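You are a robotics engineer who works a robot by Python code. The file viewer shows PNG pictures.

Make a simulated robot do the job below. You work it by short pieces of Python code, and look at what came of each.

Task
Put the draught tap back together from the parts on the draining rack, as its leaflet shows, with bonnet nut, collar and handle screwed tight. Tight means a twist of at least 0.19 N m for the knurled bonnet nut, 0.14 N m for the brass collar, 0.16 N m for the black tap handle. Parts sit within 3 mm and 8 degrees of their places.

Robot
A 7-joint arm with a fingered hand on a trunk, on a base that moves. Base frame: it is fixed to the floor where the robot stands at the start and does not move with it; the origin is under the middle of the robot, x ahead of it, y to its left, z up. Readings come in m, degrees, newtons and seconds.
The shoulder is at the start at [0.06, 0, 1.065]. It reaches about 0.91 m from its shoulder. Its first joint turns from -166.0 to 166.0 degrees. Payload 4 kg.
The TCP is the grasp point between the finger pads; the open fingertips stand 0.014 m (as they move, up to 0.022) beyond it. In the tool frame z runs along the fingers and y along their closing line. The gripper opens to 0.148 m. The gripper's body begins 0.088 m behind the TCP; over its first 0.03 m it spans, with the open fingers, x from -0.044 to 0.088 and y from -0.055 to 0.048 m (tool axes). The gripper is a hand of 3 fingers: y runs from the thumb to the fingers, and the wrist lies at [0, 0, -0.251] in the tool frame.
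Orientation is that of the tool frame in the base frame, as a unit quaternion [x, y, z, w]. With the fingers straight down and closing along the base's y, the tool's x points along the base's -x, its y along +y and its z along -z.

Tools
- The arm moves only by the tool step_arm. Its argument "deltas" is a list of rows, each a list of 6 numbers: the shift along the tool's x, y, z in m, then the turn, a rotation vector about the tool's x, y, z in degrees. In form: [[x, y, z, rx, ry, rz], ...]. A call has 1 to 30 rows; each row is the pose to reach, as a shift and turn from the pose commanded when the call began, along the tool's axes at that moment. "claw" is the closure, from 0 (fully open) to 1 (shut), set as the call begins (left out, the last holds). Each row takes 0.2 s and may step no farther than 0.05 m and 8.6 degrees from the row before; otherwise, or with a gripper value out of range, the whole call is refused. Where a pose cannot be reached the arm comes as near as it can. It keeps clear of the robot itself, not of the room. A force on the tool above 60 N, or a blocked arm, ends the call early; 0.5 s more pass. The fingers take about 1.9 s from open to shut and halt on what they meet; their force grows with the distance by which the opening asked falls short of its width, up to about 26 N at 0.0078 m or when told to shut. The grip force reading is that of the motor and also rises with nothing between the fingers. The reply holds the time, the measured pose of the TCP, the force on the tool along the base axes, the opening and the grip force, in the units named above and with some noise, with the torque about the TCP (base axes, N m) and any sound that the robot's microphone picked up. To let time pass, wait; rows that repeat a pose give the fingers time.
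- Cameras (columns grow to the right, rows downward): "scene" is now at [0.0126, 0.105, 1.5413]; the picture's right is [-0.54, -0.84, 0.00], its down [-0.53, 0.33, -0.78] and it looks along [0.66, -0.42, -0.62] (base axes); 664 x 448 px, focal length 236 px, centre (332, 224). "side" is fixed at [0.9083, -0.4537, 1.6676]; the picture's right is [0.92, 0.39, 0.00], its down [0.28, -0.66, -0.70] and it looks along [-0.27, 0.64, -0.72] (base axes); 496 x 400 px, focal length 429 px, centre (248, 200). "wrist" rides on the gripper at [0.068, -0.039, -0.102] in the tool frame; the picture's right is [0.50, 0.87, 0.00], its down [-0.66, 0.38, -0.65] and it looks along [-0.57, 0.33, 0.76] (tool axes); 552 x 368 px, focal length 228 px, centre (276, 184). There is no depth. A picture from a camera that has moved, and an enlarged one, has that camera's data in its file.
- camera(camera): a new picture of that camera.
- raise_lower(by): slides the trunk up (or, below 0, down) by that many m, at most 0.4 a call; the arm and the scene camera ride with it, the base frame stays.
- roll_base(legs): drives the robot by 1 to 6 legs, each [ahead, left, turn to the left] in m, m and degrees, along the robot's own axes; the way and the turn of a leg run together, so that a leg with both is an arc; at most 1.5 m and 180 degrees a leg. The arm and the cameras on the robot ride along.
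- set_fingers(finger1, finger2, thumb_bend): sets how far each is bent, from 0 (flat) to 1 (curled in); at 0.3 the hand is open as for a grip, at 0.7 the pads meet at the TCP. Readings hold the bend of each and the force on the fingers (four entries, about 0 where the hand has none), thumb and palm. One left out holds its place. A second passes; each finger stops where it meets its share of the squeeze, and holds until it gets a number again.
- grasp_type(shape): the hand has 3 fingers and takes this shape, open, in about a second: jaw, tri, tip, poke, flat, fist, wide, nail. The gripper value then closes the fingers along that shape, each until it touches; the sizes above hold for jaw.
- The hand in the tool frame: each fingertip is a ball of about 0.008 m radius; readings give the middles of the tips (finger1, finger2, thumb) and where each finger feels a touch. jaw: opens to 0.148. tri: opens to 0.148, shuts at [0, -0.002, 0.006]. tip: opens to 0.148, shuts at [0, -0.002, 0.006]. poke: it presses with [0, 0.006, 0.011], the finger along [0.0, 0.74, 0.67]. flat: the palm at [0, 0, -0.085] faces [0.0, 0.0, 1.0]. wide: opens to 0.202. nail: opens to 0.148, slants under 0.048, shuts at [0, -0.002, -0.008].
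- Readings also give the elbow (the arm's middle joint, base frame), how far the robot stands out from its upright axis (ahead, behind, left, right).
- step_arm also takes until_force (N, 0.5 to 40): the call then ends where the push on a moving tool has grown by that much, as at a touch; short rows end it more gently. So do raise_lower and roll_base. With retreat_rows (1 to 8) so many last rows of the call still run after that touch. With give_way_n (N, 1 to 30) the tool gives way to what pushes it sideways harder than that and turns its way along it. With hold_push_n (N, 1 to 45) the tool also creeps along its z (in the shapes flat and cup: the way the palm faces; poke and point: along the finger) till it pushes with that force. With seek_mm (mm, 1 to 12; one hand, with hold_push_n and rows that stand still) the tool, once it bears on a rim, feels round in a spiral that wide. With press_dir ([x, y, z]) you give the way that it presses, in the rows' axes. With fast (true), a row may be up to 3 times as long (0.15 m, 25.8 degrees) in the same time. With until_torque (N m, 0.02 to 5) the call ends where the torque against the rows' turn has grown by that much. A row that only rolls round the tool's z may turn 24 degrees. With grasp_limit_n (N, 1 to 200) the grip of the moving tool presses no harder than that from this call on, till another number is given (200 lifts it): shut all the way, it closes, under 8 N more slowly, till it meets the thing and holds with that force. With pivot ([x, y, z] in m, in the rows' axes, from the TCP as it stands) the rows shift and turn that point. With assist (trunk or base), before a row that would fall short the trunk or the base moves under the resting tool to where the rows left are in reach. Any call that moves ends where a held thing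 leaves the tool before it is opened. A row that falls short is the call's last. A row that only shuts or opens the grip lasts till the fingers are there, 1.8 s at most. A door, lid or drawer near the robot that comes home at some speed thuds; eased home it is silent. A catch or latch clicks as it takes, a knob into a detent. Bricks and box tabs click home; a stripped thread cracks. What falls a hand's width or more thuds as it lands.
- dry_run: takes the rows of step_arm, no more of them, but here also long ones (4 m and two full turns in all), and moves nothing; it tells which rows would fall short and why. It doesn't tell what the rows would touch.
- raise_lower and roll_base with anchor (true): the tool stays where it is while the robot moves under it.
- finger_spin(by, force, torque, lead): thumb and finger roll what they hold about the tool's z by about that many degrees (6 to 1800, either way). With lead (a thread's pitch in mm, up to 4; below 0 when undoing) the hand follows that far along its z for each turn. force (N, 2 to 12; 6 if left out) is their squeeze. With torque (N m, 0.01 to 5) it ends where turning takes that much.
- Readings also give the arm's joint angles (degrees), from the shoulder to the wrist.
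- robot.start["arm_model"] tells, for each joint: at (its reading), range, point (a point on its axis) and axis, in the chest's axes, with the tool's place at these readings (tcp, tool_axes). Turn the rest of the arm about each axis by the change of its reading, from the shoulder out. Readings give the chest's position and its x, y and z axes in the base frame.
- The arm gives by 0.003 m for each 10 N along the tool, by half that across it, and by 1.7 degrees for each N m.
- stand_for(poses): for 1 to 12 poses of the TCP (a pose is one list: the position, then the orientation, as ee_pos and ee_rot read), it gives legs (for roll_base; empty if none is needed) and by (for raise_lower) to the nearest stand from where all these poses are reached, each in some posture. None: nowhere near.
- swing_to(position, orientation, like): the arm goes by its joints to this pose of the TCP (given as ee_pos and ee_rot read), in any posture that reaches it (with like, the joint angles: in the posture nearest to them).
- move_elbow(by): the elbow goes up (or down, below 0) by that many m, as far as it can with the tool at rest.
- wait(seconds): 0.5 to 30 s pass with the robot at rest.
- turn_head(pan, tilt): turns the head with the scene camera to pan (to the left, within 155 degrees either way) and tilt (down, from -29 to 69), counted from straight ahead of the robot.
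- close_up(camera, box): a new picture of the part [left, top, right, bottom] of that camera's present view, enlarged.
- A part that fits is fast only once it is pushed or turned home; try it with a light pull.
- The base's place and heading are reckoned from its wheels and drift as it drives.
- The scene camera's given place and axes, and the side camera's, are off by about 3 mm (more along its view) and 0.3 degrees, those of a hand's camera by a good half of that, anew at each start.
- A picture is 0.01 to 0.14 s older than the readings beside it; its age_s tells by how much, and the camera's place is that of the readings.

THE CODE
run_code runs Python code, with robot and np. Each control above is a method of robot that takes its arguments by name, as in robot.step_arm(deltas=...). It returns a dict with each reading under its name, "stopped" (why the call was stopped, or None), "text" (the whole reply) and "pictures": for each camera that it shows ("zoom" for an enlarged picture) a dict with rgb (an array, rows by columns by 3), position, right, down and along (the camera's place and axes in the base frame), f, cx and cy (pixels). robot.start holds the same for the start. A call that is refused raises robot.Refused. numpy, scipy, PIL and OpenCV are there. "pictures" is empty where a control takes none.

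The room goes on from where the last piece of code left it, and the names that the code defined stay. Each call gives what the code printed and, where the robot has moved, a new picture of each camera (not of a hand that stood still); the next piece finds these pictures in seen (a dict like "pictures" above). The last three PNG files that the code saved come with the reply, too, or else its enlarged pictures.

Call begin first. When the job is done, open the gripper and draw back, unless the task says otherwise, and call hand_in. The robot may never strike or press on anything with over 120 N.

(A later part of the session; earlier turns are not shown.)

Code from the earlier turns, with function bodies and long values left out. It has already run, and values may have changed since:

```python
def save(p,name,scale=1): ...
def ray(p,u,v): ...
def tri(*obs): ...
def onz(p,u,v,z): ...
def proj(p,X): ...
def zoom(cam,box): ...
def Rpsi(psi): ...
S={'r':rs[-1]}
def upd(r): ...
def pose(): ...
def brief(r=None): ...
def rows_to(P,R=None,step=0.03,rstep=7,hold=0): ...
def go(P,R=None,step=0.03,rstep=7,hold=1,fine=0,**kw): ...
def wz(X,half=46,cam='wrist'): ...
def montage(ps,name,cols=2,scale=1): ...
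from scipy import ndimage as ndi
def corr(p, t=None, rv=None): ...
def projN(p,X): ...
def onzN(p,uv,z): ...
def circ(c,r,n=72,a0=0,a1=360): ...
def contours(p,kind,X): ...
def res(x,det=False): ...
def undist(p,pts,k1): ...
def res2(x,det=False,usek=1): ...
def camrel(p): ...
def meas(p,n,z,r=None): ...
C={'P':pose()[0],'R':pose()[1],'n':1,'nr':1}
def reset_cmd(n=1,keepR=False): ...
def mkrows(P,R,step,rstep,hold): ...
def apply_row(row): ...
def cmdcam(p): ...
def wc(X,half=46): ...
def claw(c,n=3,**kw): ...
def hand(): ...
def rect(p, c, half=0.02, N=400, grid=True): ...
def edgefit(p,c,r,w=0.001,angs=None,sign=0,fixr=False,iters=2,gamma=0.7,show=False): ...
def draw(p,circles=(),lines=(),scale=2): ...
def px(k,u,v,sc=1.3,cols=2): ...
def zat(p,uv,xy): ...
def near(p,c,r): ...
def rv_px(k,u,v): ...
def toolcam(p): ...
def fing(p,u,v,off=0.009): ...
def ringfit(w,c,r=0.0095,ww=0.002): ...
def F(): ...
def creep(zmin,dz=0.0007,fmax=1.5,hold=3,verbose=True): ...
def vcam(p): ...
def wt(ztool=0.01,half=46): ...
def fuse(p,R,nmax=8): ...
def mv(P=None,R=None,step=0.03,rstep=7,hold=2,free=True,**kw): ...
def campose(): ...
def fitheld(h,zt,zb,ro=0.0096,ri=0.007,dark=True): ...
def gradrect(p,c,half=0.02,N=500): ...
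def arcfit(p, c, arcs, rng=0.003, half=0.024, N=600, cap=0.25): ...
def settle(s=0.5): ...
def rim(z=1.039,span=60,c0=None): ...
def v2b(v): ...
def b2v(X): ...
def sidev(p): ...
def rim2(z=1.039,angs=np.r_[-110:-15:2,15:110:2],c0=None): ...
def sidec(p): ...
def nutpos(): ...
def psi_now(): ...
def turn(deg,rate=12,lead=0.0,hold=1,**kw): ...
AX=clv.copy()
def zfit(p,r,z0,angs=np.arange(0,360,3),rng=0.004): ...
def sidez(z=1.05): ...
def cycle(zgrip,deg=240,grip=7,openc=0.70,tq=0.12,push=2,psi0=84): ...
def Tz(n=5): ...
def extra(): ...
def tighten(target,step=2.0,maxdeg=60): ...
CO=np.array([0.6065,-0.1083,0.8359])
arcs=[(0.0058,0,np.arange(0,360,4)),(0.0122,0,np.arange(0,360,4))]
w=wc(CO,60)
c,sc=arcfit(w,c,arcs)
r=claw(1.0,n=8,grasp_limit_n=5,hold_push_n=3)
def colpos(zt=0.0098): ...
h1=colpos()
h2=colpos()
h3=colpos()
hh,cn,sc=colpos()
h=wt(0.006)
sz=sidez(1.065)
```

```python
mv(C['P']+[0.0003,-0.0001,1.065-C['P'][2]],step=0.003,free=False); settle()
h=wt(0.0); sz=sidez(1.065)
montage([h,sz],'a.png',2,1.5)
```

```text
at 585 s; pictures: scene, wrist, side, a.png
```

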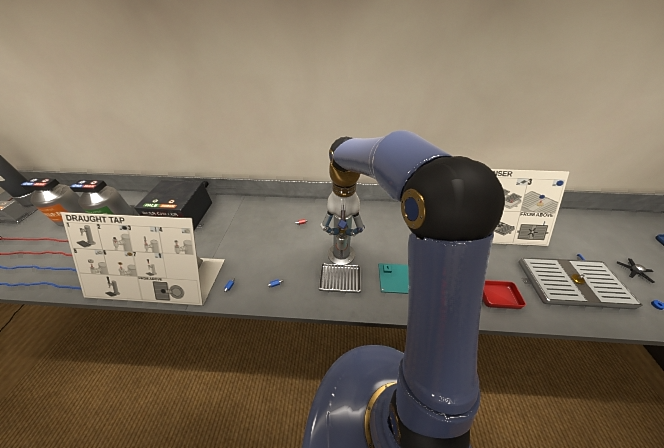

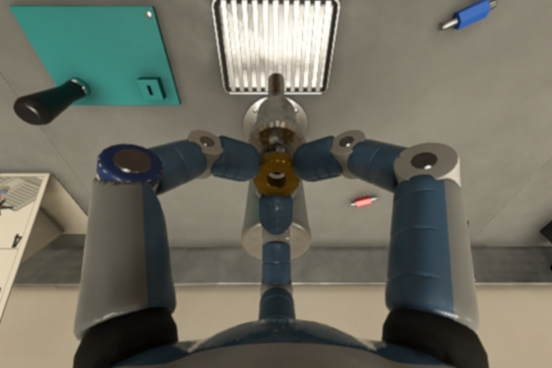

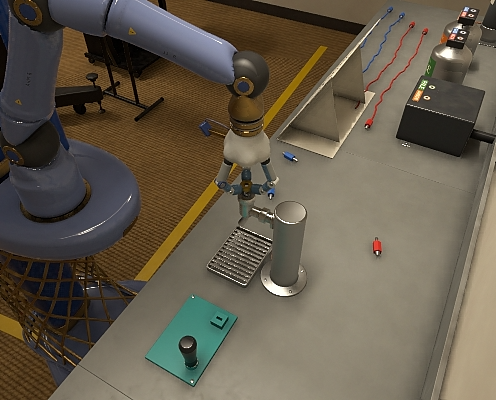

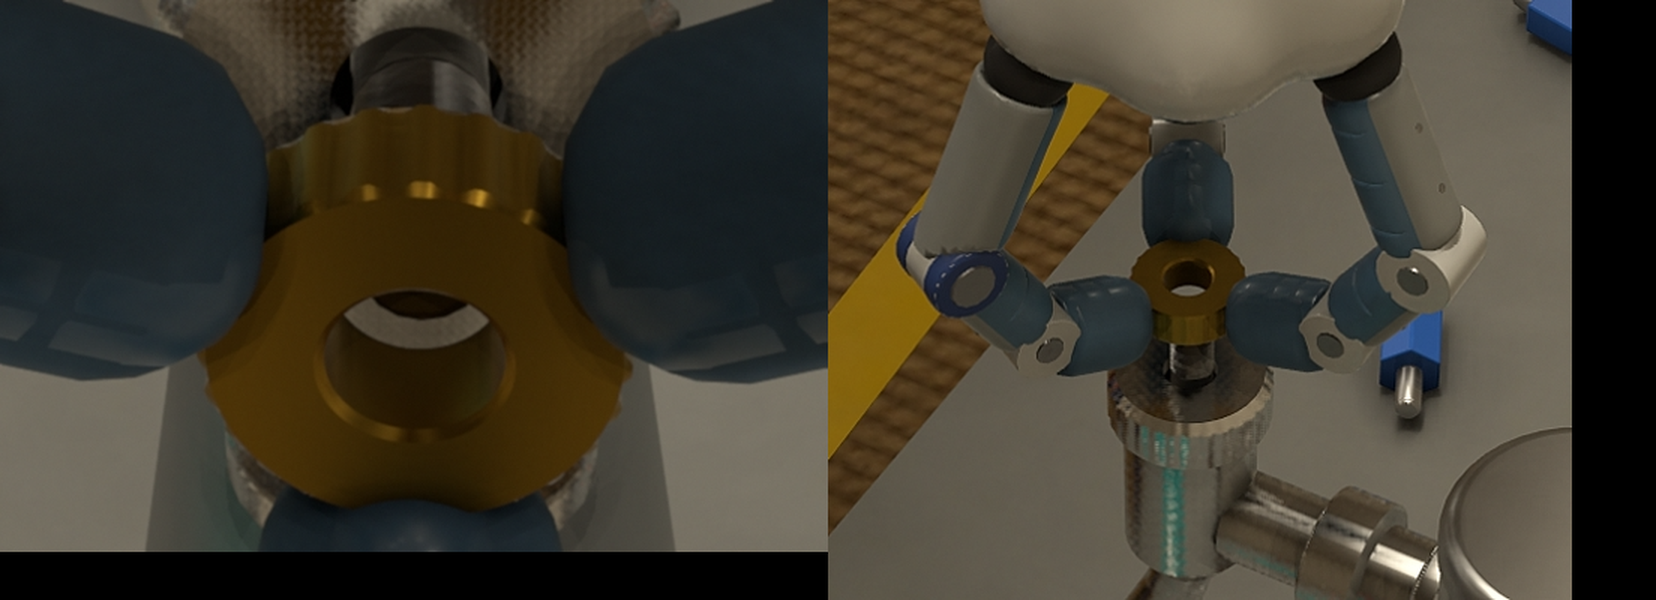

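```python
mv(C['P']+[0.0005,0.0003,-0.0008],free=False)
creep(1.052,dz=0.0007,fmax=1.8,hold=2); settle(); brief()
h=wt(0.0); sz=sidez(1.065)
montage([h,sz],'a.png',2,1.5)
```

```text
z 1.0635 [0.6648, 0.1178, 1.0635] [ 0.14  0.41 -0.1 ] [4.2, 2.4, 0.0, 0.0, 4.3, 0.1] 0.0229
z 1.0628 [0.6637, 0.1179, 1.0627] [-0.19  0.35 -0.49] [4.1, 2.3, 0.0, 0.0, 4.3, 0.1] 0.0229
z 1.0621 [0.6638, 0.1185, 1.0618] [-0.35  0.09 -0.36] [4.1, 2.3, 0.0, 0.1, 4.2, 0.0] 0.0229
z 1.0614 [0.6639, 0.1187, 1.0615] [ 0.13 -0.15 -0.37] [4.2, 2.2, 0.1, 0.0, 4.3, 0.1] 0.0229
z 1.0607 [0.6642, 0.1179, 1.0602] [ 0.01 -0.13 -0.55] [4.0, 2.3, 0.0, 0.0, 4.4, 0.0] 0.0229
z 1.0600 [0.6643, 0.118, 1.0599] [-0.02  0.04 -0.3 ] [3.5, 2.4, 0.1, 0.1, 4.0, 0.0] 0.0227
z 1.0593 [0.6649, 0.1189, 1.059] [ 0.37  0.01 -0.16] [3.6, 2.4, 0.0, 0.0, 4.0, 0.0] 0.0227
z 1.0586 [0.6651, 0.1189, 1.0587] [-0.24  0.04 -0.12] [3.5, 2.3, 0.0, 0.0, 4.0, 0.0] 0.0227
z 1.0579 [0.6637, 0.1179, 1.0586] [-0.09  0.25 -0.34] [3.5, 2.4, 0.1, 0.0, 4.1, 0.1] 0.0225
z 1.0572 [0.6648, 0.118, 1.0563] [-0.34  0.22  0.15] [4.2, 2.6, 0.0, 0.0, 4.3, 0.0] 0.0224
z 1.0565 [0.665, 0.1181, 1.0559] [-0.25  0.1  -0.37] [4.2, 2.7, 0.0, 0.0, 4.3, 0.0] 0.0224
z 1.0558 [0.665, 0.1187, 1.0562] [ 0.07  0.07 -0.44] [4.2, 2.4, 0.0, 0.0, 4.2, 0.0] 0.0224
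z 1.0551 [0.665, 0.1187, 1.0554] [-0.15 -0.1  -0.05] [4.1, 2.3, 0.0, 0.0, 4.2, 0.1] 0.0224
z 1.0544 [0.6632, 0.119, 1.055] [-0.41 -0.03 -0.23] [4.1, 2.4, 0.0, 0.0, 4.1, 0.0] 0.0224
z 1.0537 [0.6631, 0.1191, 1.0537] [ 0.25 -0.39  0.46] [4.1, 2.3, 0.1, 0.1, 4.4, 0.0] 0.0225
z 1.0530 [0.6632, 0.1191, 1.0536] [ 0.2  -0.54 -0.03] [4.2, 2.4, 0.1, 0.1, 4.3, 0.1] 0.0225
z 1.0523 [0.6629, 0.1194, 1.0515] [ 0.1  -0.34  2.11] [4.5, 2.8, 0.1, 0.0, 4.7, 0.0] 0.0229
t 597.9 pos [0.6629, 0.1194, 1.0515] psi -35.9 zax [ 0.003  0.001 -1.   ] F [0.22, 0.37, 2.18] T [-0.02, -0.01, 0.0] w 0.0229 ff 5.0 stop None
at 598 s; pictures: scene, wrist, side, a.png
```

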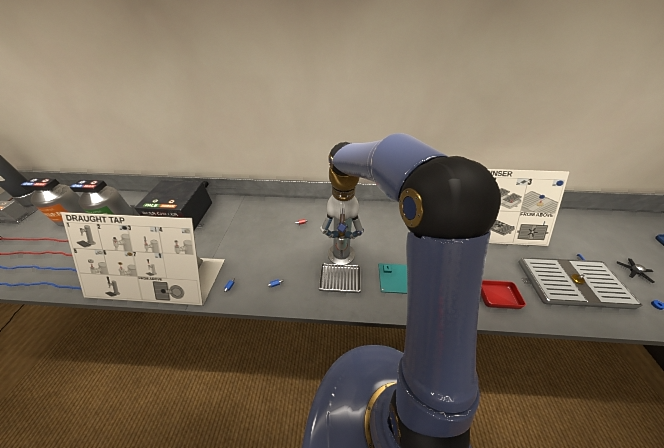

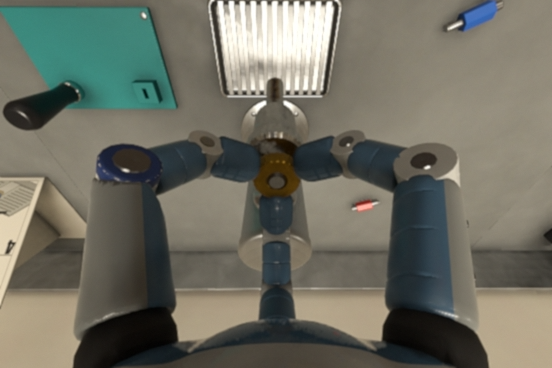

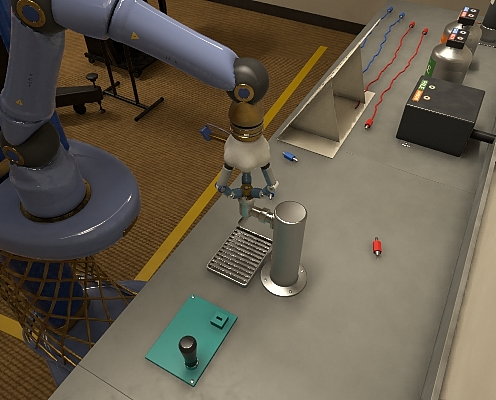

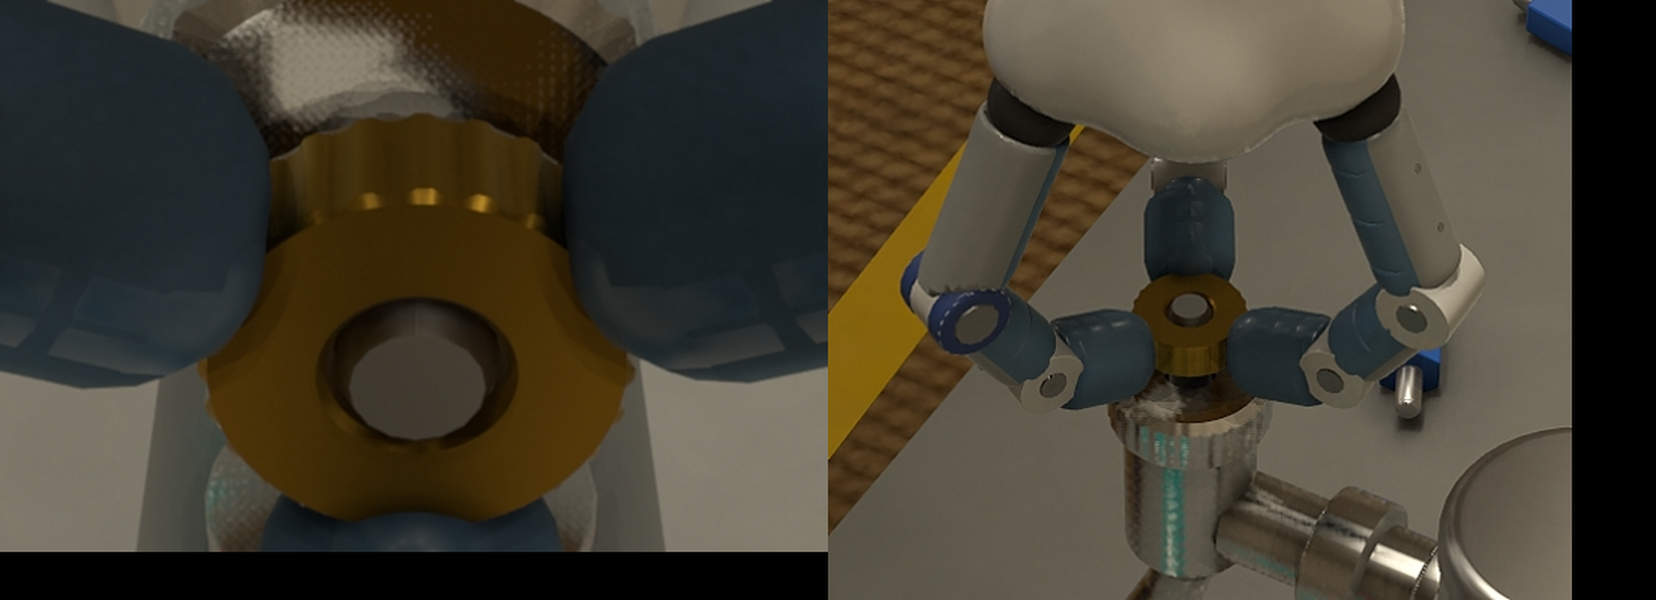

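```python
AX0=AX.copy()
# the stem's place as the side camera sees it
q=sidec(sz); print(onz(q,(1189-828)/1.5,308/1.5,1.0637))
AX=AX0+np.array([0.0004,0.0003,0])
print(zfit(sz,0.0124,1.0625))
r=turn(120,rate=10,hold_push_n=2,until_torque=0.09); brief(); hand()
print(zfit(sidez(1.06),0.0124,1.062))
r=turn(90,rate=10,hold_push_n=2,until_torque=0.09); brief(); hand()
mv(C['P']+[0,0,0.0015],free=False,hold=3); brief()
mv(C['P']+[0,0,0.0008],free=False,hold=3); brief()
mv(C['P']+[0,0,-0.0012],free=False,hold=3); brief()
claw(0.78,n=3); turn(-210,rate=20); brief()
sz=sidez(1.06); print(zfit(sz,0.0124,1.061)); save(sz,'b.png',2); h=wt(-0.003,70); save(h,'a.png',1.5)
```

```text
[0.6608 0.1191 1.0637]
(1.0649, 0.75)
t 601.0 pos [0.6628, 0.1191, 1.051] psi -156.0 zax [ 0.002 -0.002 -1.   ] F [-0.3, -0.4, 1.5] T [0.01, -0.01, 0.03] w 0.023 ff 5.8 stop None
shape nail w 0.023 ff 5.8 bend [0.7, 0.71, 0.57] forces [4.5, 2.9, 0.0, 0.0, 4.3, 0.0] tips [[0.017, 0.0088, -0.0093], [-0.0153, 0.0095, -0.0081], [0.0, -0.0189, -0.0099]]
(1.0646, 0.73)
t 603.3 pos [0.6631, 0.118, 1.052] psi 113.7 zax [ 0.001  0.002 -1.   ] F [0.6, 0.2, 1.1] T [-0.03, 0.0, 0.01] w 0.0225 ff 5.2 stop None
shape nail w 0.0225 ff 5.2 bend [0.7, 0.7, 0.57] forces [4.6, 2.5, 0.1, 0.1, 4.1, 0.0] tips [[0.017, 0.0088, -0.0093], [-0.0153, 0.0095, -0.0081], [0.0, -0.0189, -0.0099]]
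t 604.1 pos [0.663, 0.1179, 1.0525] psi 113.8 zax [ 0.001  0.002 -1.   ] F [-0.2, -0.16, -0.33] T [0.0, -0.02, 0.03] w 0.0226 ff 4.5 stop None
t 605.0 pos [0.6637, 0.1198, 1.0524] psi 113.8 zax [ 0.001  0.002 -1.   ] F [-0.56, -0.07, -1.92] T [0.01, -0.01, 0.01] w 0.0226 ff 4.7 stop None
t 605.9 pos [0.6629, 0.1179, 1.0519] psi 113.8 zax [ 0.002  0.003 -1.   ] F [-0.65, 0.44, -0.68] T [0.01, 0.01, 0.02] w 0.023 ff 5.0 stop None
t 610.1 pos [0.6627, 0.1182, 1.0522] psi -35.9 zax [-0.004  0.001 -1.   ] F [0.0, -0.7, -0.9] T [-0.02, -0.03, 0.0] w 0.0324 ff 0.0 stop None
(1.0632, 0.83)
at 610 s; pictures: scene, wrist, side, b.png, a.png
```

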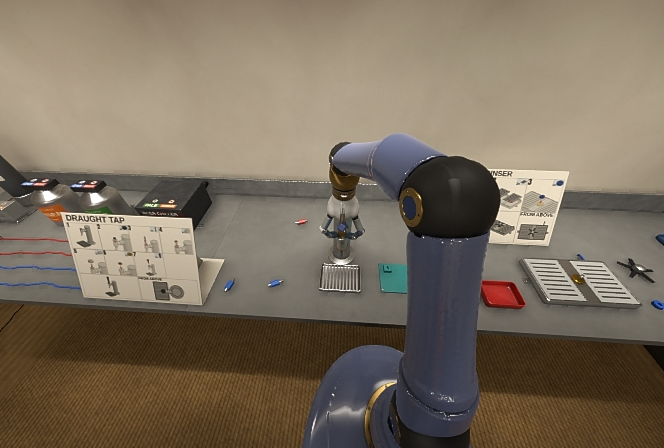

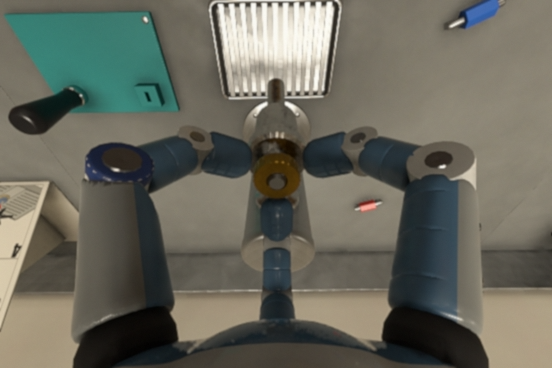

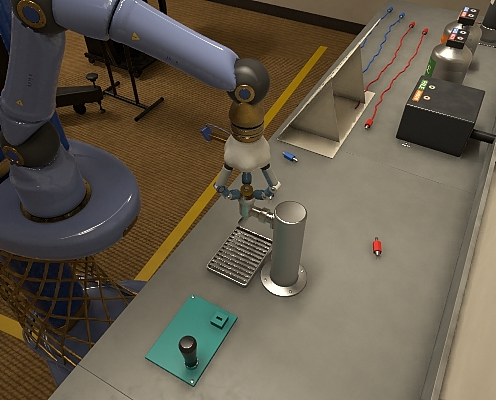

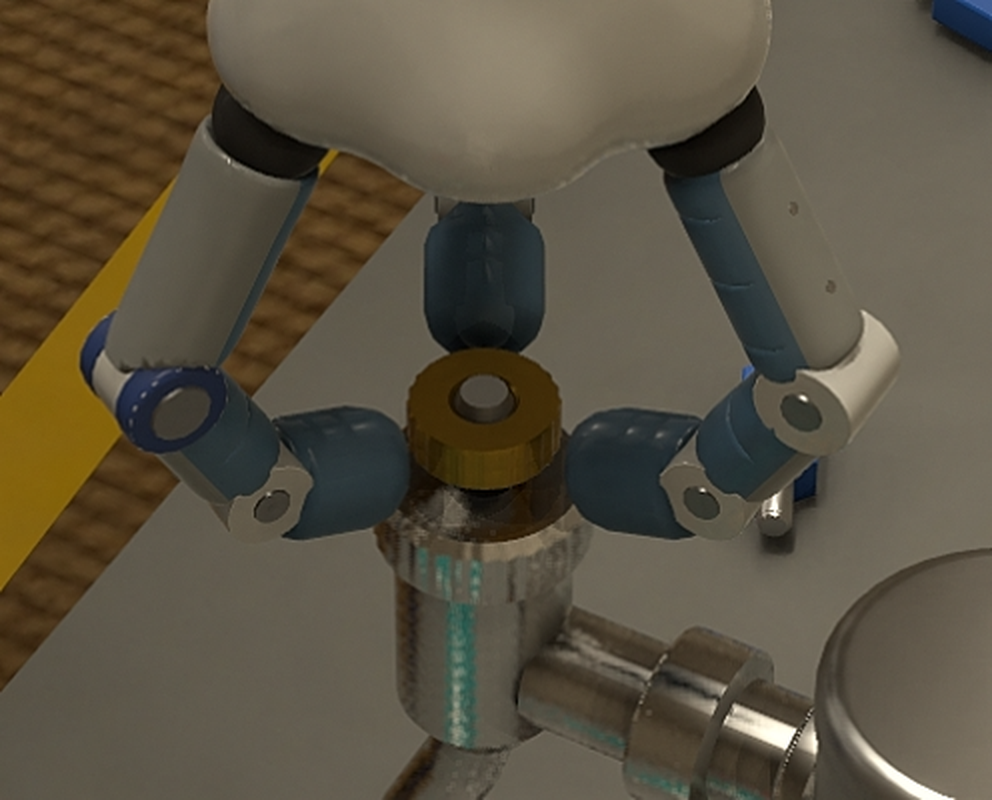

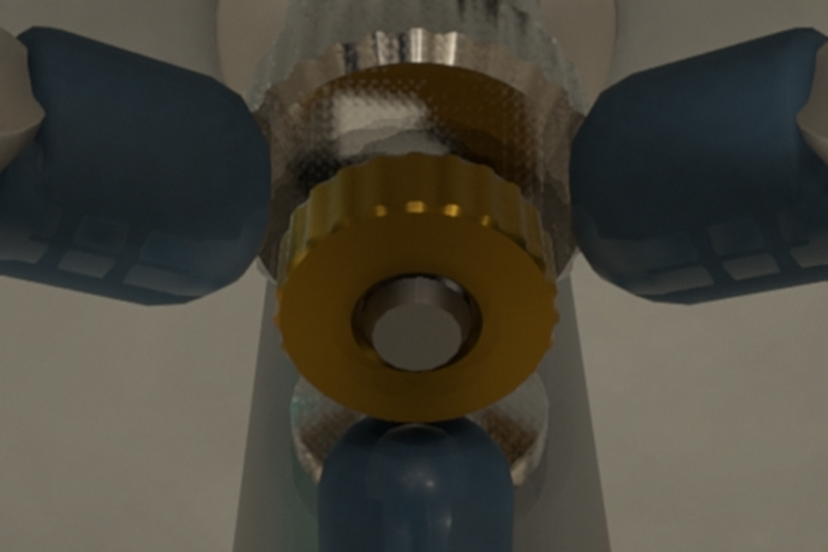

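```python
AX=AX0.copy()
def coltop():
    p=sidez(1.06); im=p['rgb'].astype(float); q=sidec(p)
    return zfit(p,0.0124,1.059,rng=0.007),p
def cycle2(zgrip,deg=240,grip=6,tq=0.09,psi0=84,lead=0.0015):
    mv([C['P'][0],C['P'][1],zgrip],free=False)
    d=(psi0-psi_now()); d=d%360 if d<-5 else d
    if abs(d)>1: turn(-d,rate=20)
    claw(1.0,n=7,grasp_limit_n=grip); f0=F(); print('grip F',f0,S['r']['finger forces'],S['r']['gripper_width'],S['r']['ee_pos'],S['r'].get('touch'))
    r=turn(deg,rate=12,lead=lead,until_torque=tq,hold=2); brief()
    return r
print(C['P'])
for k in range(4):
    claw(0.78,n=3)
    (top,sc),p=coltop(); print('top',top,sc)
    r=cycle2(max(top-0.0017-0.0125,1.0465))
    if r['stopped']: break
(top,sc),p=coltop(); print('top',top,sc); save(p,'b.png',2)
```

```text
[0.6642 0.1182 1.0528]
top 1.0633 0.87
grip F [-0.03  0.02  0.07] [4.1, 2.3, 0.0, 0.0, 3.6, 0.1] 0.0225 [0.662, 0.1189, 1.0492] [[0.0125, 0.0059, -0.0074], [-0.009, 0.0059, -0.0081], [0.0011, -0.0129, -0.009]]
t 620.3 pos [0.6618, 0.1187, 1.0469] psi -155.8 zax [-0.002 -0.002 -1.   ] F [0.57, -0.46, 0.18] T [-0.01, 0.03, 0.0] w 0.0232 ff 5.9 stop None
top 1.0631 0.64
grip F [0.14 0.02 0.12] [4.4, 4.9, 0.0, 0.0, 4.1, 0.1] 0.0222 [0.6654, 0.1194, 1.0486] [[0.011, 0.0064, -0.0087], [-0.0123, 0.0051, -0.0093], [-0.0009, -0.0124, -0.0088]]
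t 632.1 pos [0.6627, 0.1187, 1.0471] psi -156.1 zax [-0.002 -0.002 -1.   ] F [-0.39, -0.53, -0.23] T [-0.01, -0.01, 0.08] w 0.0215 ff 5.5 stop None
top 1.05255 0.61
grip F [-1.13  0.73  0.09] [2.8, 4.2, 0.0, 0.1, 1.4, 0.0] 0.0239 [0.6616, 0.1193, 1.0448] [[0.011, 0.0075, -0.0078], [-0.0151, 0.0056, -0.0002], [-0.0002, -0.0129, -0.0094]]
t 644.1 pos [0.6645, 0.1189, 1.0442] psi -156.1 zax [-0.003 -0.005 -1.   ] F [-0.47, -0.88, -0.6] T [-0.04, 0.01, 0.02] w 0.0234 ff 3.9 stop None
top 1.05285 0.62
grip F [-0.22  0.01  0.11] [3.0, 2.7, 0.1, 0.0, 2.4, 0.0] 0.0236 [0.6638, 0.1188, 1.0449] [[0.0109, 0.0043, -0.0073], [-0.0106, 0.0057, -0.0092], [-0.0014, -0.013, -0.0091]]
t 656.4 pos [0.6642, 0.1192, 1.0441] psi -156.1 zax [-0.001 -0.004 -1.   ] F [-0.85, -1.39, 0.11] T [0.01, 0.0, 0.05] w 0.0227 ff 4.3 stop None
top 1.0581 0.54
at 656 s; pictures: scene, wrist, side, b.png
```

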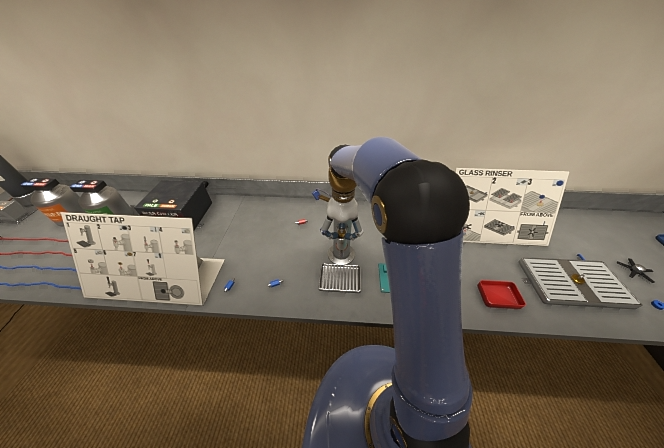

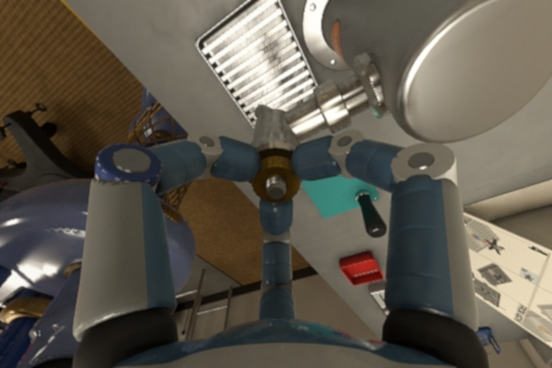

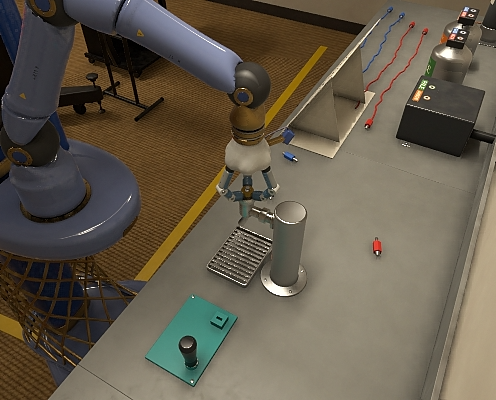

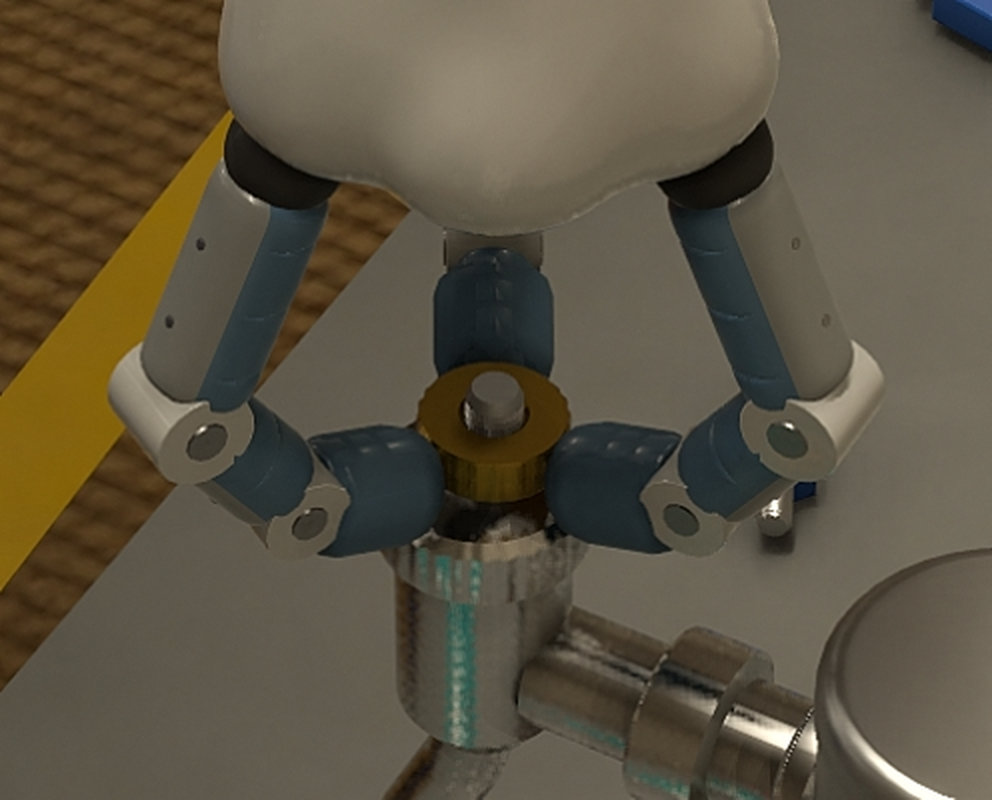

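```python
print(C['P'])
mv(C['P']+[-0.0011,-0.0006,0.0005],free=False,hold=3); brief()
def colmeas():
    p=sidez(1.06); im=p['rgb'].astype(float)
    m=(im[...,0]>im[...,2]*2.6+8)&(im[...,0]>35); m[:150]=0; m[290:]=0; m[:,:195]=0; m[:,295:]=0
    m=ndi.binary_opening(m,iterations=1); lab,n=ndi.label(m); k=1+np.argmax(ndi.sum(m,lab,range(1,n+1))); ys,xs=np.nonzero(lab==k)
    q=sidec(p); ztop=zat(q,(xs.mean(),ys.min()),AX[:2]+0.0127*np.array([-0.39,0.92]))[0]
    return round(ztop,4),((xs.min()+xs.max()+1)/2-proj(q,np.r_[AX[:2],1.058])[0])/2.95,p
for k in range(4):
    claw(0.78,n=3)
    top,du,p=colmeas(); print('top',top,du)
    r=cycle2(1.0470,lead=0.0008)
    if r['stopped']: break
top,du,p=colmeas(); print('top',top,du); save(p,'b.png',2)
```

```text
[0.6642 0.1182 1.0455]
t 657.3 pos [0.6635, 0.1185, 1.0452] psi -156.1 zax [-0.001 -0.004 -1.   ] F [-0.08, -0.17, -0.34] T [0.01, 0.0, 0.02] w 0.0232 ff 4.4 stop None
top 1.0592 0.4053064098435104
grip F [0.08 0.07 0.21] [3.3, 3.4, 0.0, 0.0, 2.3, 0.1] 0.0228 [0.6623, 0.116, 1.0461] [[0.0115, 0.0069, -0.009], [-0.0112, 0.0063, -0.0081], [0.0, -0.0122, -0.0085]]
t 669.8 pos [0.6622, 0.1182, 1.045] psi -156.1 zax [ 0.001 -0.004 -1.   ] F [-0.06, 0.15, 0.11] T [-0.01, 0.02, 0.03] w 0.0229 ff 6.2 stop None
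top 1.0583 -0.2726596918514048
grip F [ 0.22 -0.09  0.  ] [4.2, 2.7, 0.0, 0.1, 3.9, 0.1] 0.0224 [0.6621, 0.1187, 1.0458] [[0.0114, 0.005, -0.0079], [-0.0114, 0.0048, -0.0085], [0.0005, -0.0135, -0.0092]]
t 682.4 pos [0.6626, 0.1188, 1.0457] psi -156.0 zax [ 0.  0. -1.] F [0.26, -0.77, 0.66] T [-0.01, 0.03, 0.04] w 0.0218 ff 6.3 stop None
top 1.0569 0.5747979352672392
grip F [ 0.12 -0.16  0.04] [4.4, 4.5, 0.0, 0.0, 3.5, 0.1] 0.0228 [0.6635, 0.1175, 1.0466] [[0.0115, 0.0071, -0.009], [-0.0106, 0.0061, -0.0097], [-0.0001, -0.0133, -0.0099]]
STOP: stopped in row 21: the torque grew by the amount asked; the commanded pose is now the measured one
t 694.8 pos [0.6635, 0.1177, 1.047] psi -153.0 zax [ 0.002  0.    -1.   ] F [-1.2, -0.9, 0.6] T [0.0, -0.04, 0.1] w 0.0224 ff 6.0 stop stopped in row 21: the torque grew by the amount asked; the commanded pose is now the measured one
top 1.0564 -1.4591003698175065
at 695 s; pictures: scene, wrist, side, b.png
```

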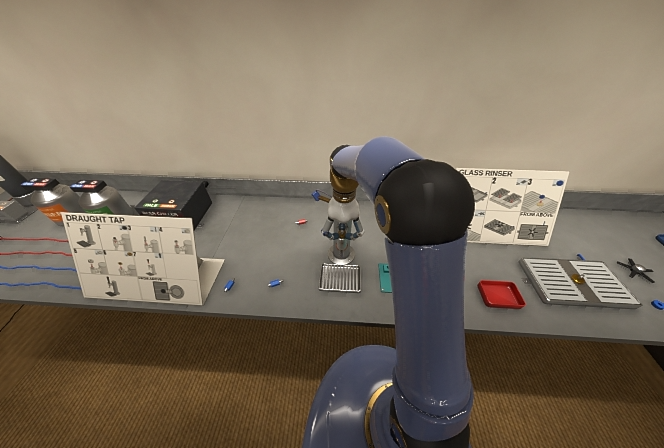

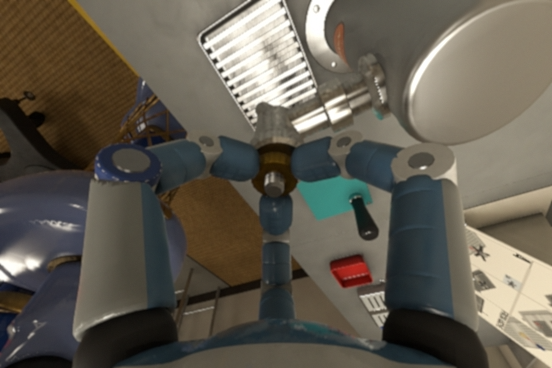

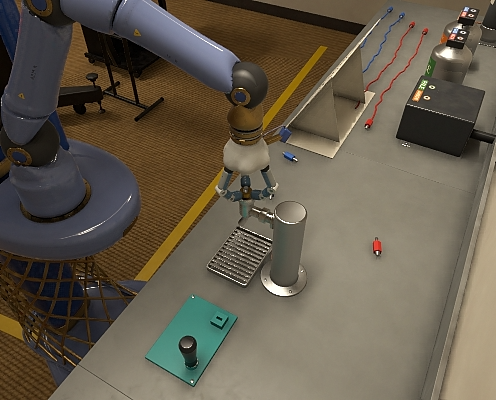

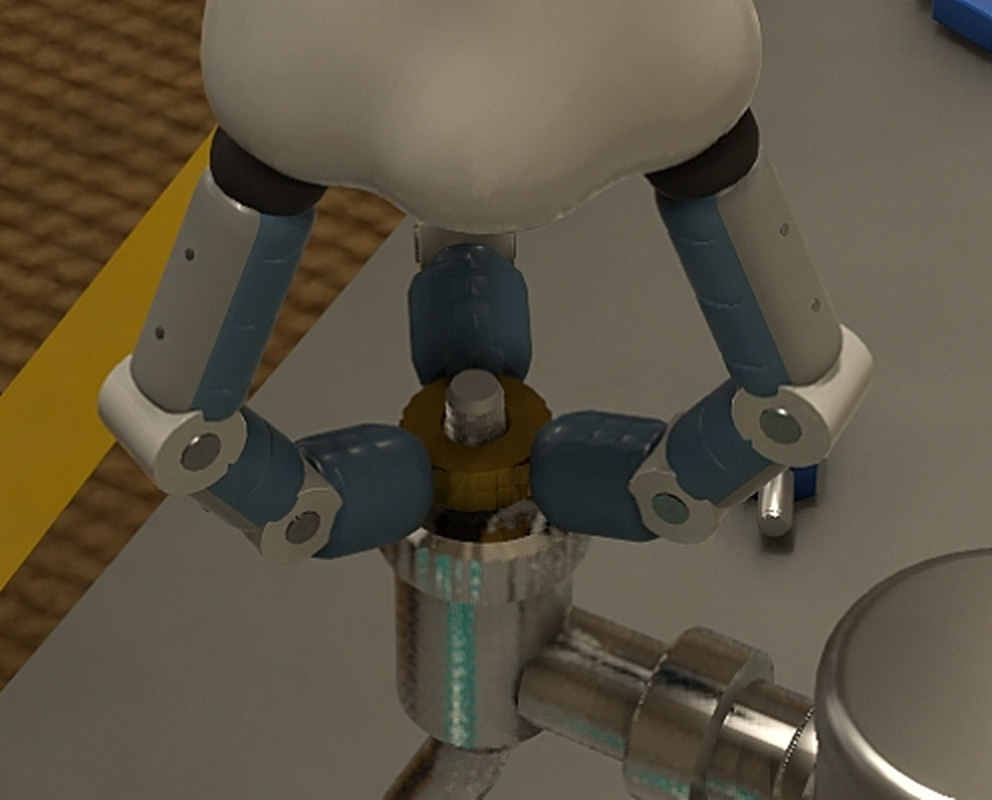

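```python
claw(0.78,n=3)
print(C['P'])
turn(-117,rate=15)
mv([0.6635,0.1181,1.0462],Rpsi(-36),free=False,hold=3); settle(); brief()
h=wt(-0.003,70); top,du,p=colmeas(); print(top,du)
claw(1.0,n=7,grasp_limit_n=14); hand(); brief(); print(S['r'].get('touch'))
h2=wt(-0.003,70); top,du,p2=colmeas(); print(top,du)
montage([h,p,h2,p2],'a.png',2,1.4)
```

```text
[0.6635 0.1177 1.047 ]
t 699.8 pos [0.6629, 0.1196, 1.0441] psi -36.3 zax [ 0.001  0.004 -1.   ] F [-0.02, -0.18, 0.21] T [-0.02, 0.0, 0.0] w 0.0324 ff 0.0 stop None
1.0554 -0.103168166427676
shape nail w 0.023 ff 9.6 bend [0.71, 0.7, 0.57] forces [6.4, 7.4, 0.0, 0.0, 6.1, 0.0] tips [[0.0152, 0.0082, -0.0095], [-0.0163, 0.0091, -0.0088], [0.0, -0.0187, -0.0091]]
t 702.0 pos [0.663, 0.1196, 1.0437] psi -36.3 zax [ 0.001  0.004 -1.   ] F [0.23, 0.01, 0.04] T [0.04, -0.02, 0.04] w 0.023 ff 9.6 stop None
[[0.0097, 0.0057, -0.0108], [-0.0123, 0.0061, -0.0081], [-0.0006, -0.0141, -0.0105]]
1.0555 -1.798083420664964
at 702 s; pictures: scene, wrist, side, a.png
```

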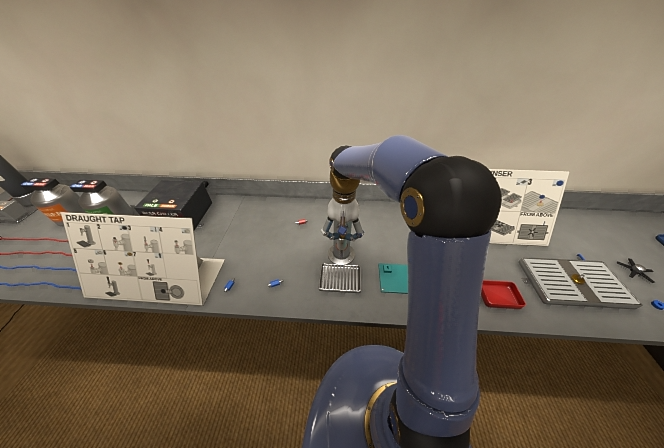

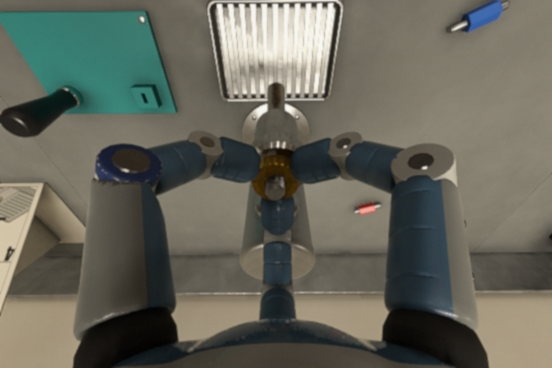

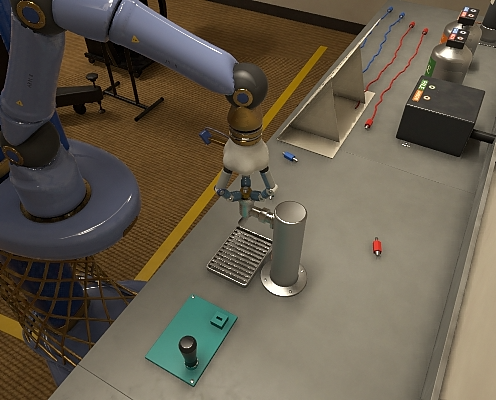

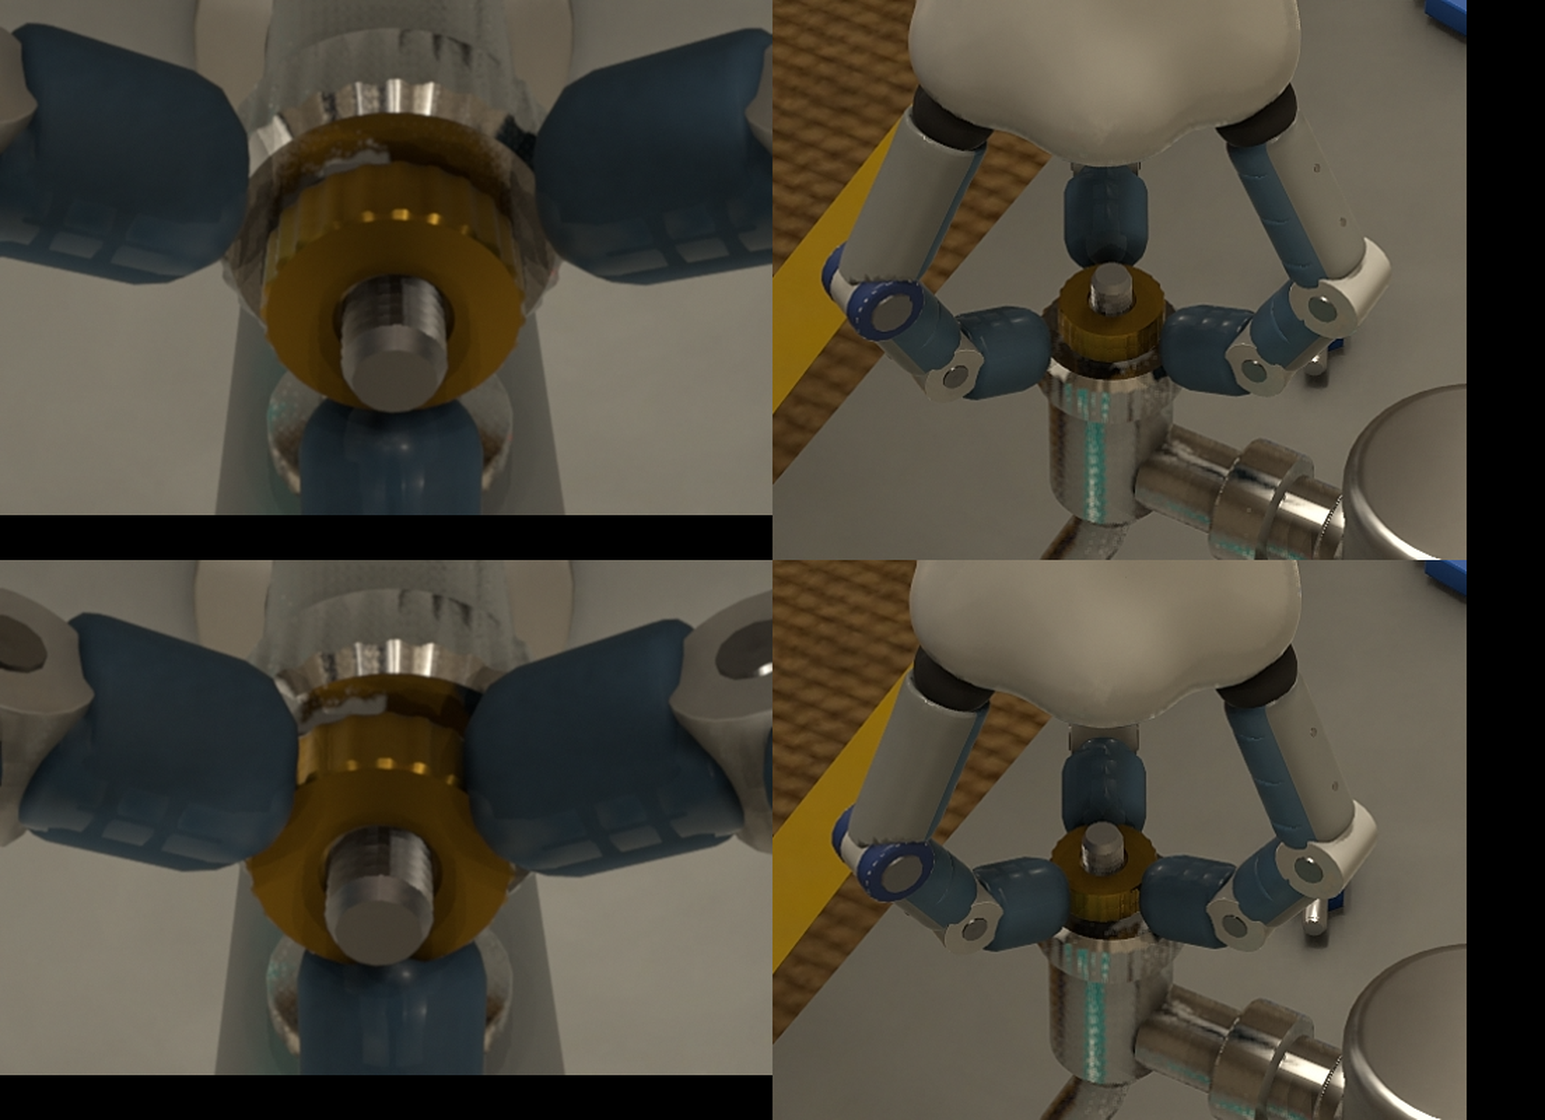

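```python
mv(C['P']+[0.0012,0.0006,0.0],free=False,hold=4); top,du,p2=colmeas(); print(top,du); hand()
T=tighten(0.215,step=2.5,maxdeg=40); print(S['r'].get('touch'),S['r']['finger_force'])
h2=wt(-0.003,70); top,du,p2=colmeas(); print(top,du)
montage([h2,p2],'a.png',2,1.4)
```

```text
1.055 -0.7811342681225912
shape nail w 0.0227 ff 9.9 bend [0.71, 0.7, 0.57] forces [6.4, 7.0, 0.0, 0.0, 6.2, 0.1] tips [[0.0144, 0.0081, -0.0086], [-0.0163, 0.0091, -0.0088], [0.0, -0.0187, -0.0091]]
start -0.0
deg 2.5 T 0.050 F [-0.07  0.75  0.18] [9.5, 11.2, 0.0, 0.0, 9.3, 0.0] psi -38.9 []
deg 5.0 T 0.070 F [0.12 1.23 0.08] [9.6, 11.0, 0.0, 0.0, 9.6, 0.1] psi -41.1 []
deg 7.5 T 0.102 F [-0.05  1.87  0.06] [11.0, 11.4, 0.0, 0.1, 9.4, 0.0] psi -43.5 []
deg 10.0 T 0.128 F [-0.14  2.29 -2.02] [11.7, 11.2, 0.1, 0.0, 10.3, 0.0] psi -45.5 []
deg 12.5 T 0.126 F [ 0.05 -0.37 -0.09] [12.9, 11.9, 0.1, 0.1, 7.6, 0.0] psi -48.5 []
deg 15.0 T 0.084 F [-0.13 -0.63  0.21] [13.1, 12.9, 0.0, 0.0, 8.0, 0.1] psi -50.9 []
deg 17.5 T 0.060 F [-0.31 -1.59  0.07] [13.6, 11.9, 0.0, 0.0, 8.2, 0.0] psi -53.2 []
deg 20.0 T 0.046 F [ 0.06 -1.39 -0.4 ] [12.3, 8.9, 0.1, 0.0, 10.4, 0.1] psi -56.1 []
deg 22.5 T 0.038 F [ 0.04 -1.12 -0.62] [13.6, 7.8, 0.1, 0.0, 12.0, 0.0] psi -58.4 []
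deg 25.0 T 0.092 F [-0.45 -0.93 -0.15] [13.2, 7.3, 0.0, 0.1, 13.2, 0.0] psi -61.2 []
deg 27.5 T 0.104 F [ 0.04 -1.   -0.04] [13.5, 6.8, 0.1, 0.1, 14.1, 0.1] psi -63.5 []
deg 30.0 T 0.156 F [-0.41 -2.39  0.46] [13.2, 7.1, 0.1, 0.0, 14.3, 0.0] psi -65.7 []
deg 32.5 T 0.142 F [ 0.35 -1.86 -0.31] [12.7, 7.6, 0.0, 0.0, 14.9, 0.0] psi -68.2 []
deg 35.0 T 0.092 F [ 0.42 -0.16  0.11] [10.8, 9.0, 0.0, 0.1, 12.3, 0.0] psi -70.9 []
deg 37.5 T 0.104 F [0.97 0.82 0.07] [9.1, 10.6, 0.1, 0.0, 12.2, 0.0] psi -73.3 []
deg 40.0 T 0.138 F [0.82 1.23 1.13] [8.9, 11.4, 0.0, 0.0, 11.7, 0.1] psi -75.9 []
[[0.01, 0.0049, -0.009], [-0.0123, 0.0051, -0.0088], [-0.0011, -0.014, -0.0092]] 13.8
1.057 -5.357405454563269
at 740 s; pictures: scene, wrist, side, a.png
```

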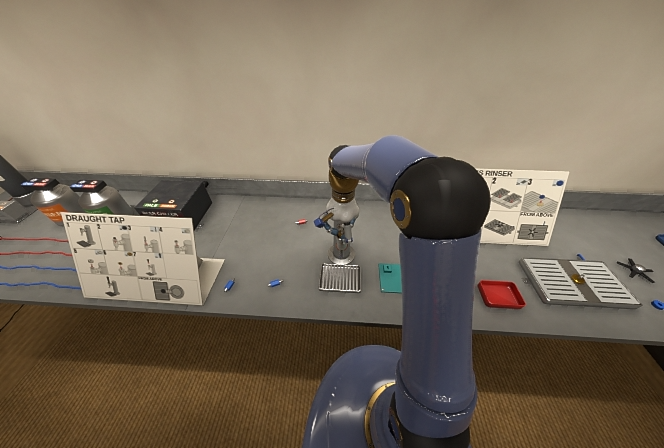

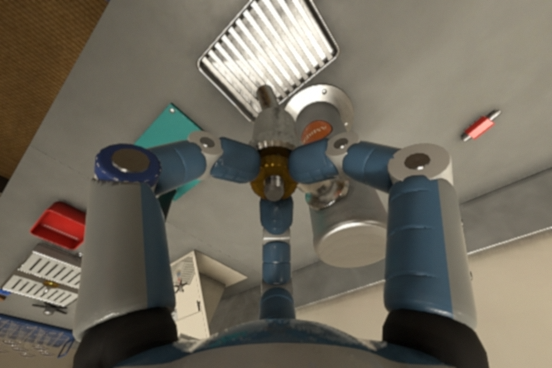

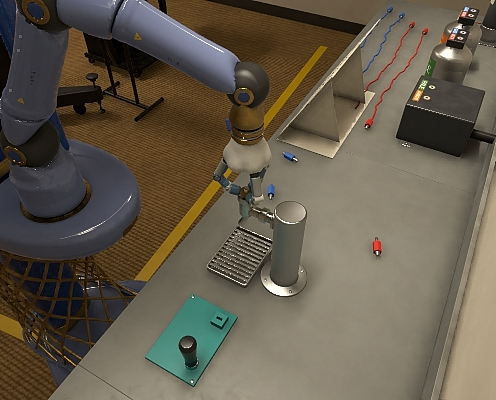

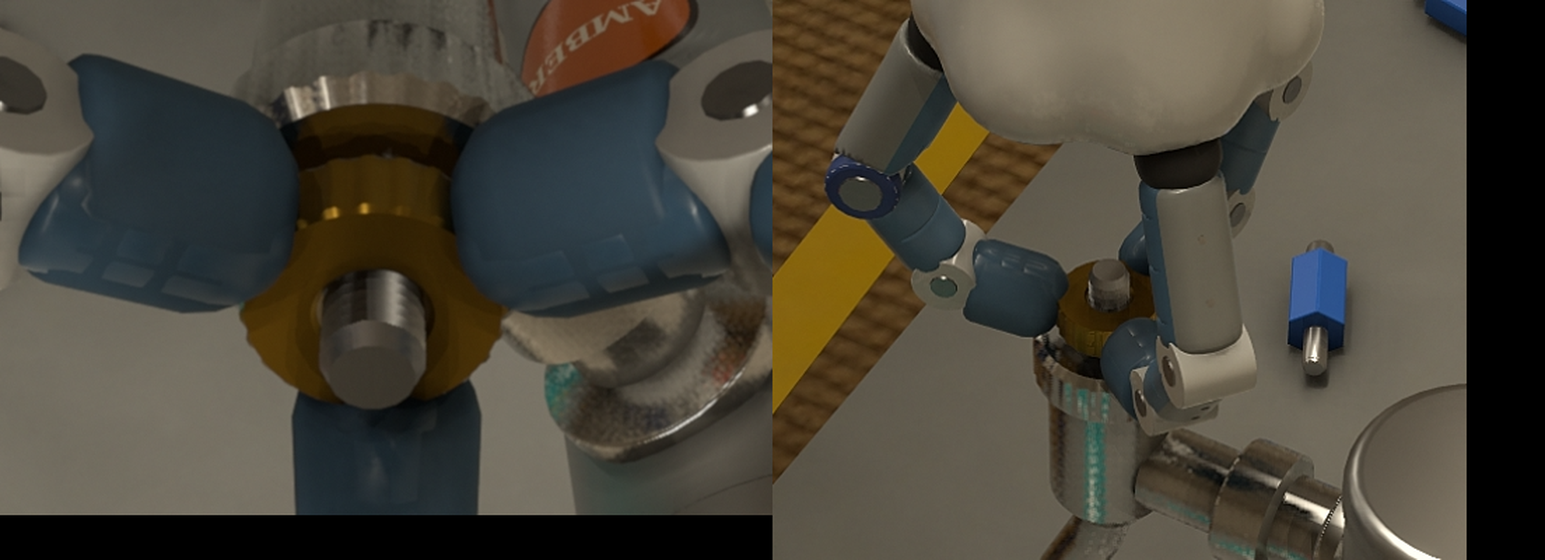

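```python
def strip():
    h=wt(-0.008,46); 
    # unwrap the collar's top-edge chamfer by angle about the hand's axis
    return h
claw(1.0,n=8,grasp_limit_n=24); hand(); print(S['r'].get('touch'))
fr=[]
for k in range(6):
    T=Tz(5); h=strip(); fr.append(h['rgb'][60:230,120:430]); print(k,'T %.3f'%T,F(),S['r']['finger forces'],S['r']['finger_force'],'psi %.1f'%psi_now(),extra())
    if T>0.215 or k==5: break
    turn(2.0,rate=2.0,hold=2)
montage([(255*(f/255.)**0.7).astype(np.uint8) for f in fr],'a.png',2,2)
```

```text
shape nail w 0.0211 ff 24.3 bend [0.72, 0.71, 0.57] forces [16.1, 19.0, 0.1, 0.1, 20.1, 0.0] tips [[0.0148, 0.0073, -0.01], [-0.0152, 0.0095, -0.0088], [-0.0001, -0.0185, -0.01]]
[[0.01, 0.0045, -0.009], [-0.0122, 0.0051, -0.0093], [-0.0007, -0.0145, -0.0096]]
0 T 0.144 [ 0.27  1.82 -0.3 ] [15.9, 19.3, 0.0, 0.0, 20.2, 0.0] 24.2 psi -75.9 []
1 T 0.184 [ 0.9   2.29 -0.14] [16.4, 19.7, 0.0, 0.0, 20.9, 0.0] 23.5 psi -77.7 []
2 T 0.170 [ 0.56  2.65 -0.02] [15.8, 20.3, 0.1, 0.1, 20.7, 0.0] 23.7 psi -79.8 []
3 T 0.208 [ 1.26  2.16 -0.32] [16.1, 20.3, 0.0, 0.0, 22.2, 0.0] 23.5 psi -82.0 []
4 T 0.208 [ 0.21  2.48 -0.06] [16.0, 20.3, 0.1, 0.0, 21.4, 0.0] 23.8 psi -83.7 []
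5 T 0.216 [ 0.96  0.58 -0.34] [15.6, 21.7, 0.0, 0.0, 22.7, 0.0] 24.0 psi -85.9 []
at 754 s; pictures: scene, wrist, side, a.png
```

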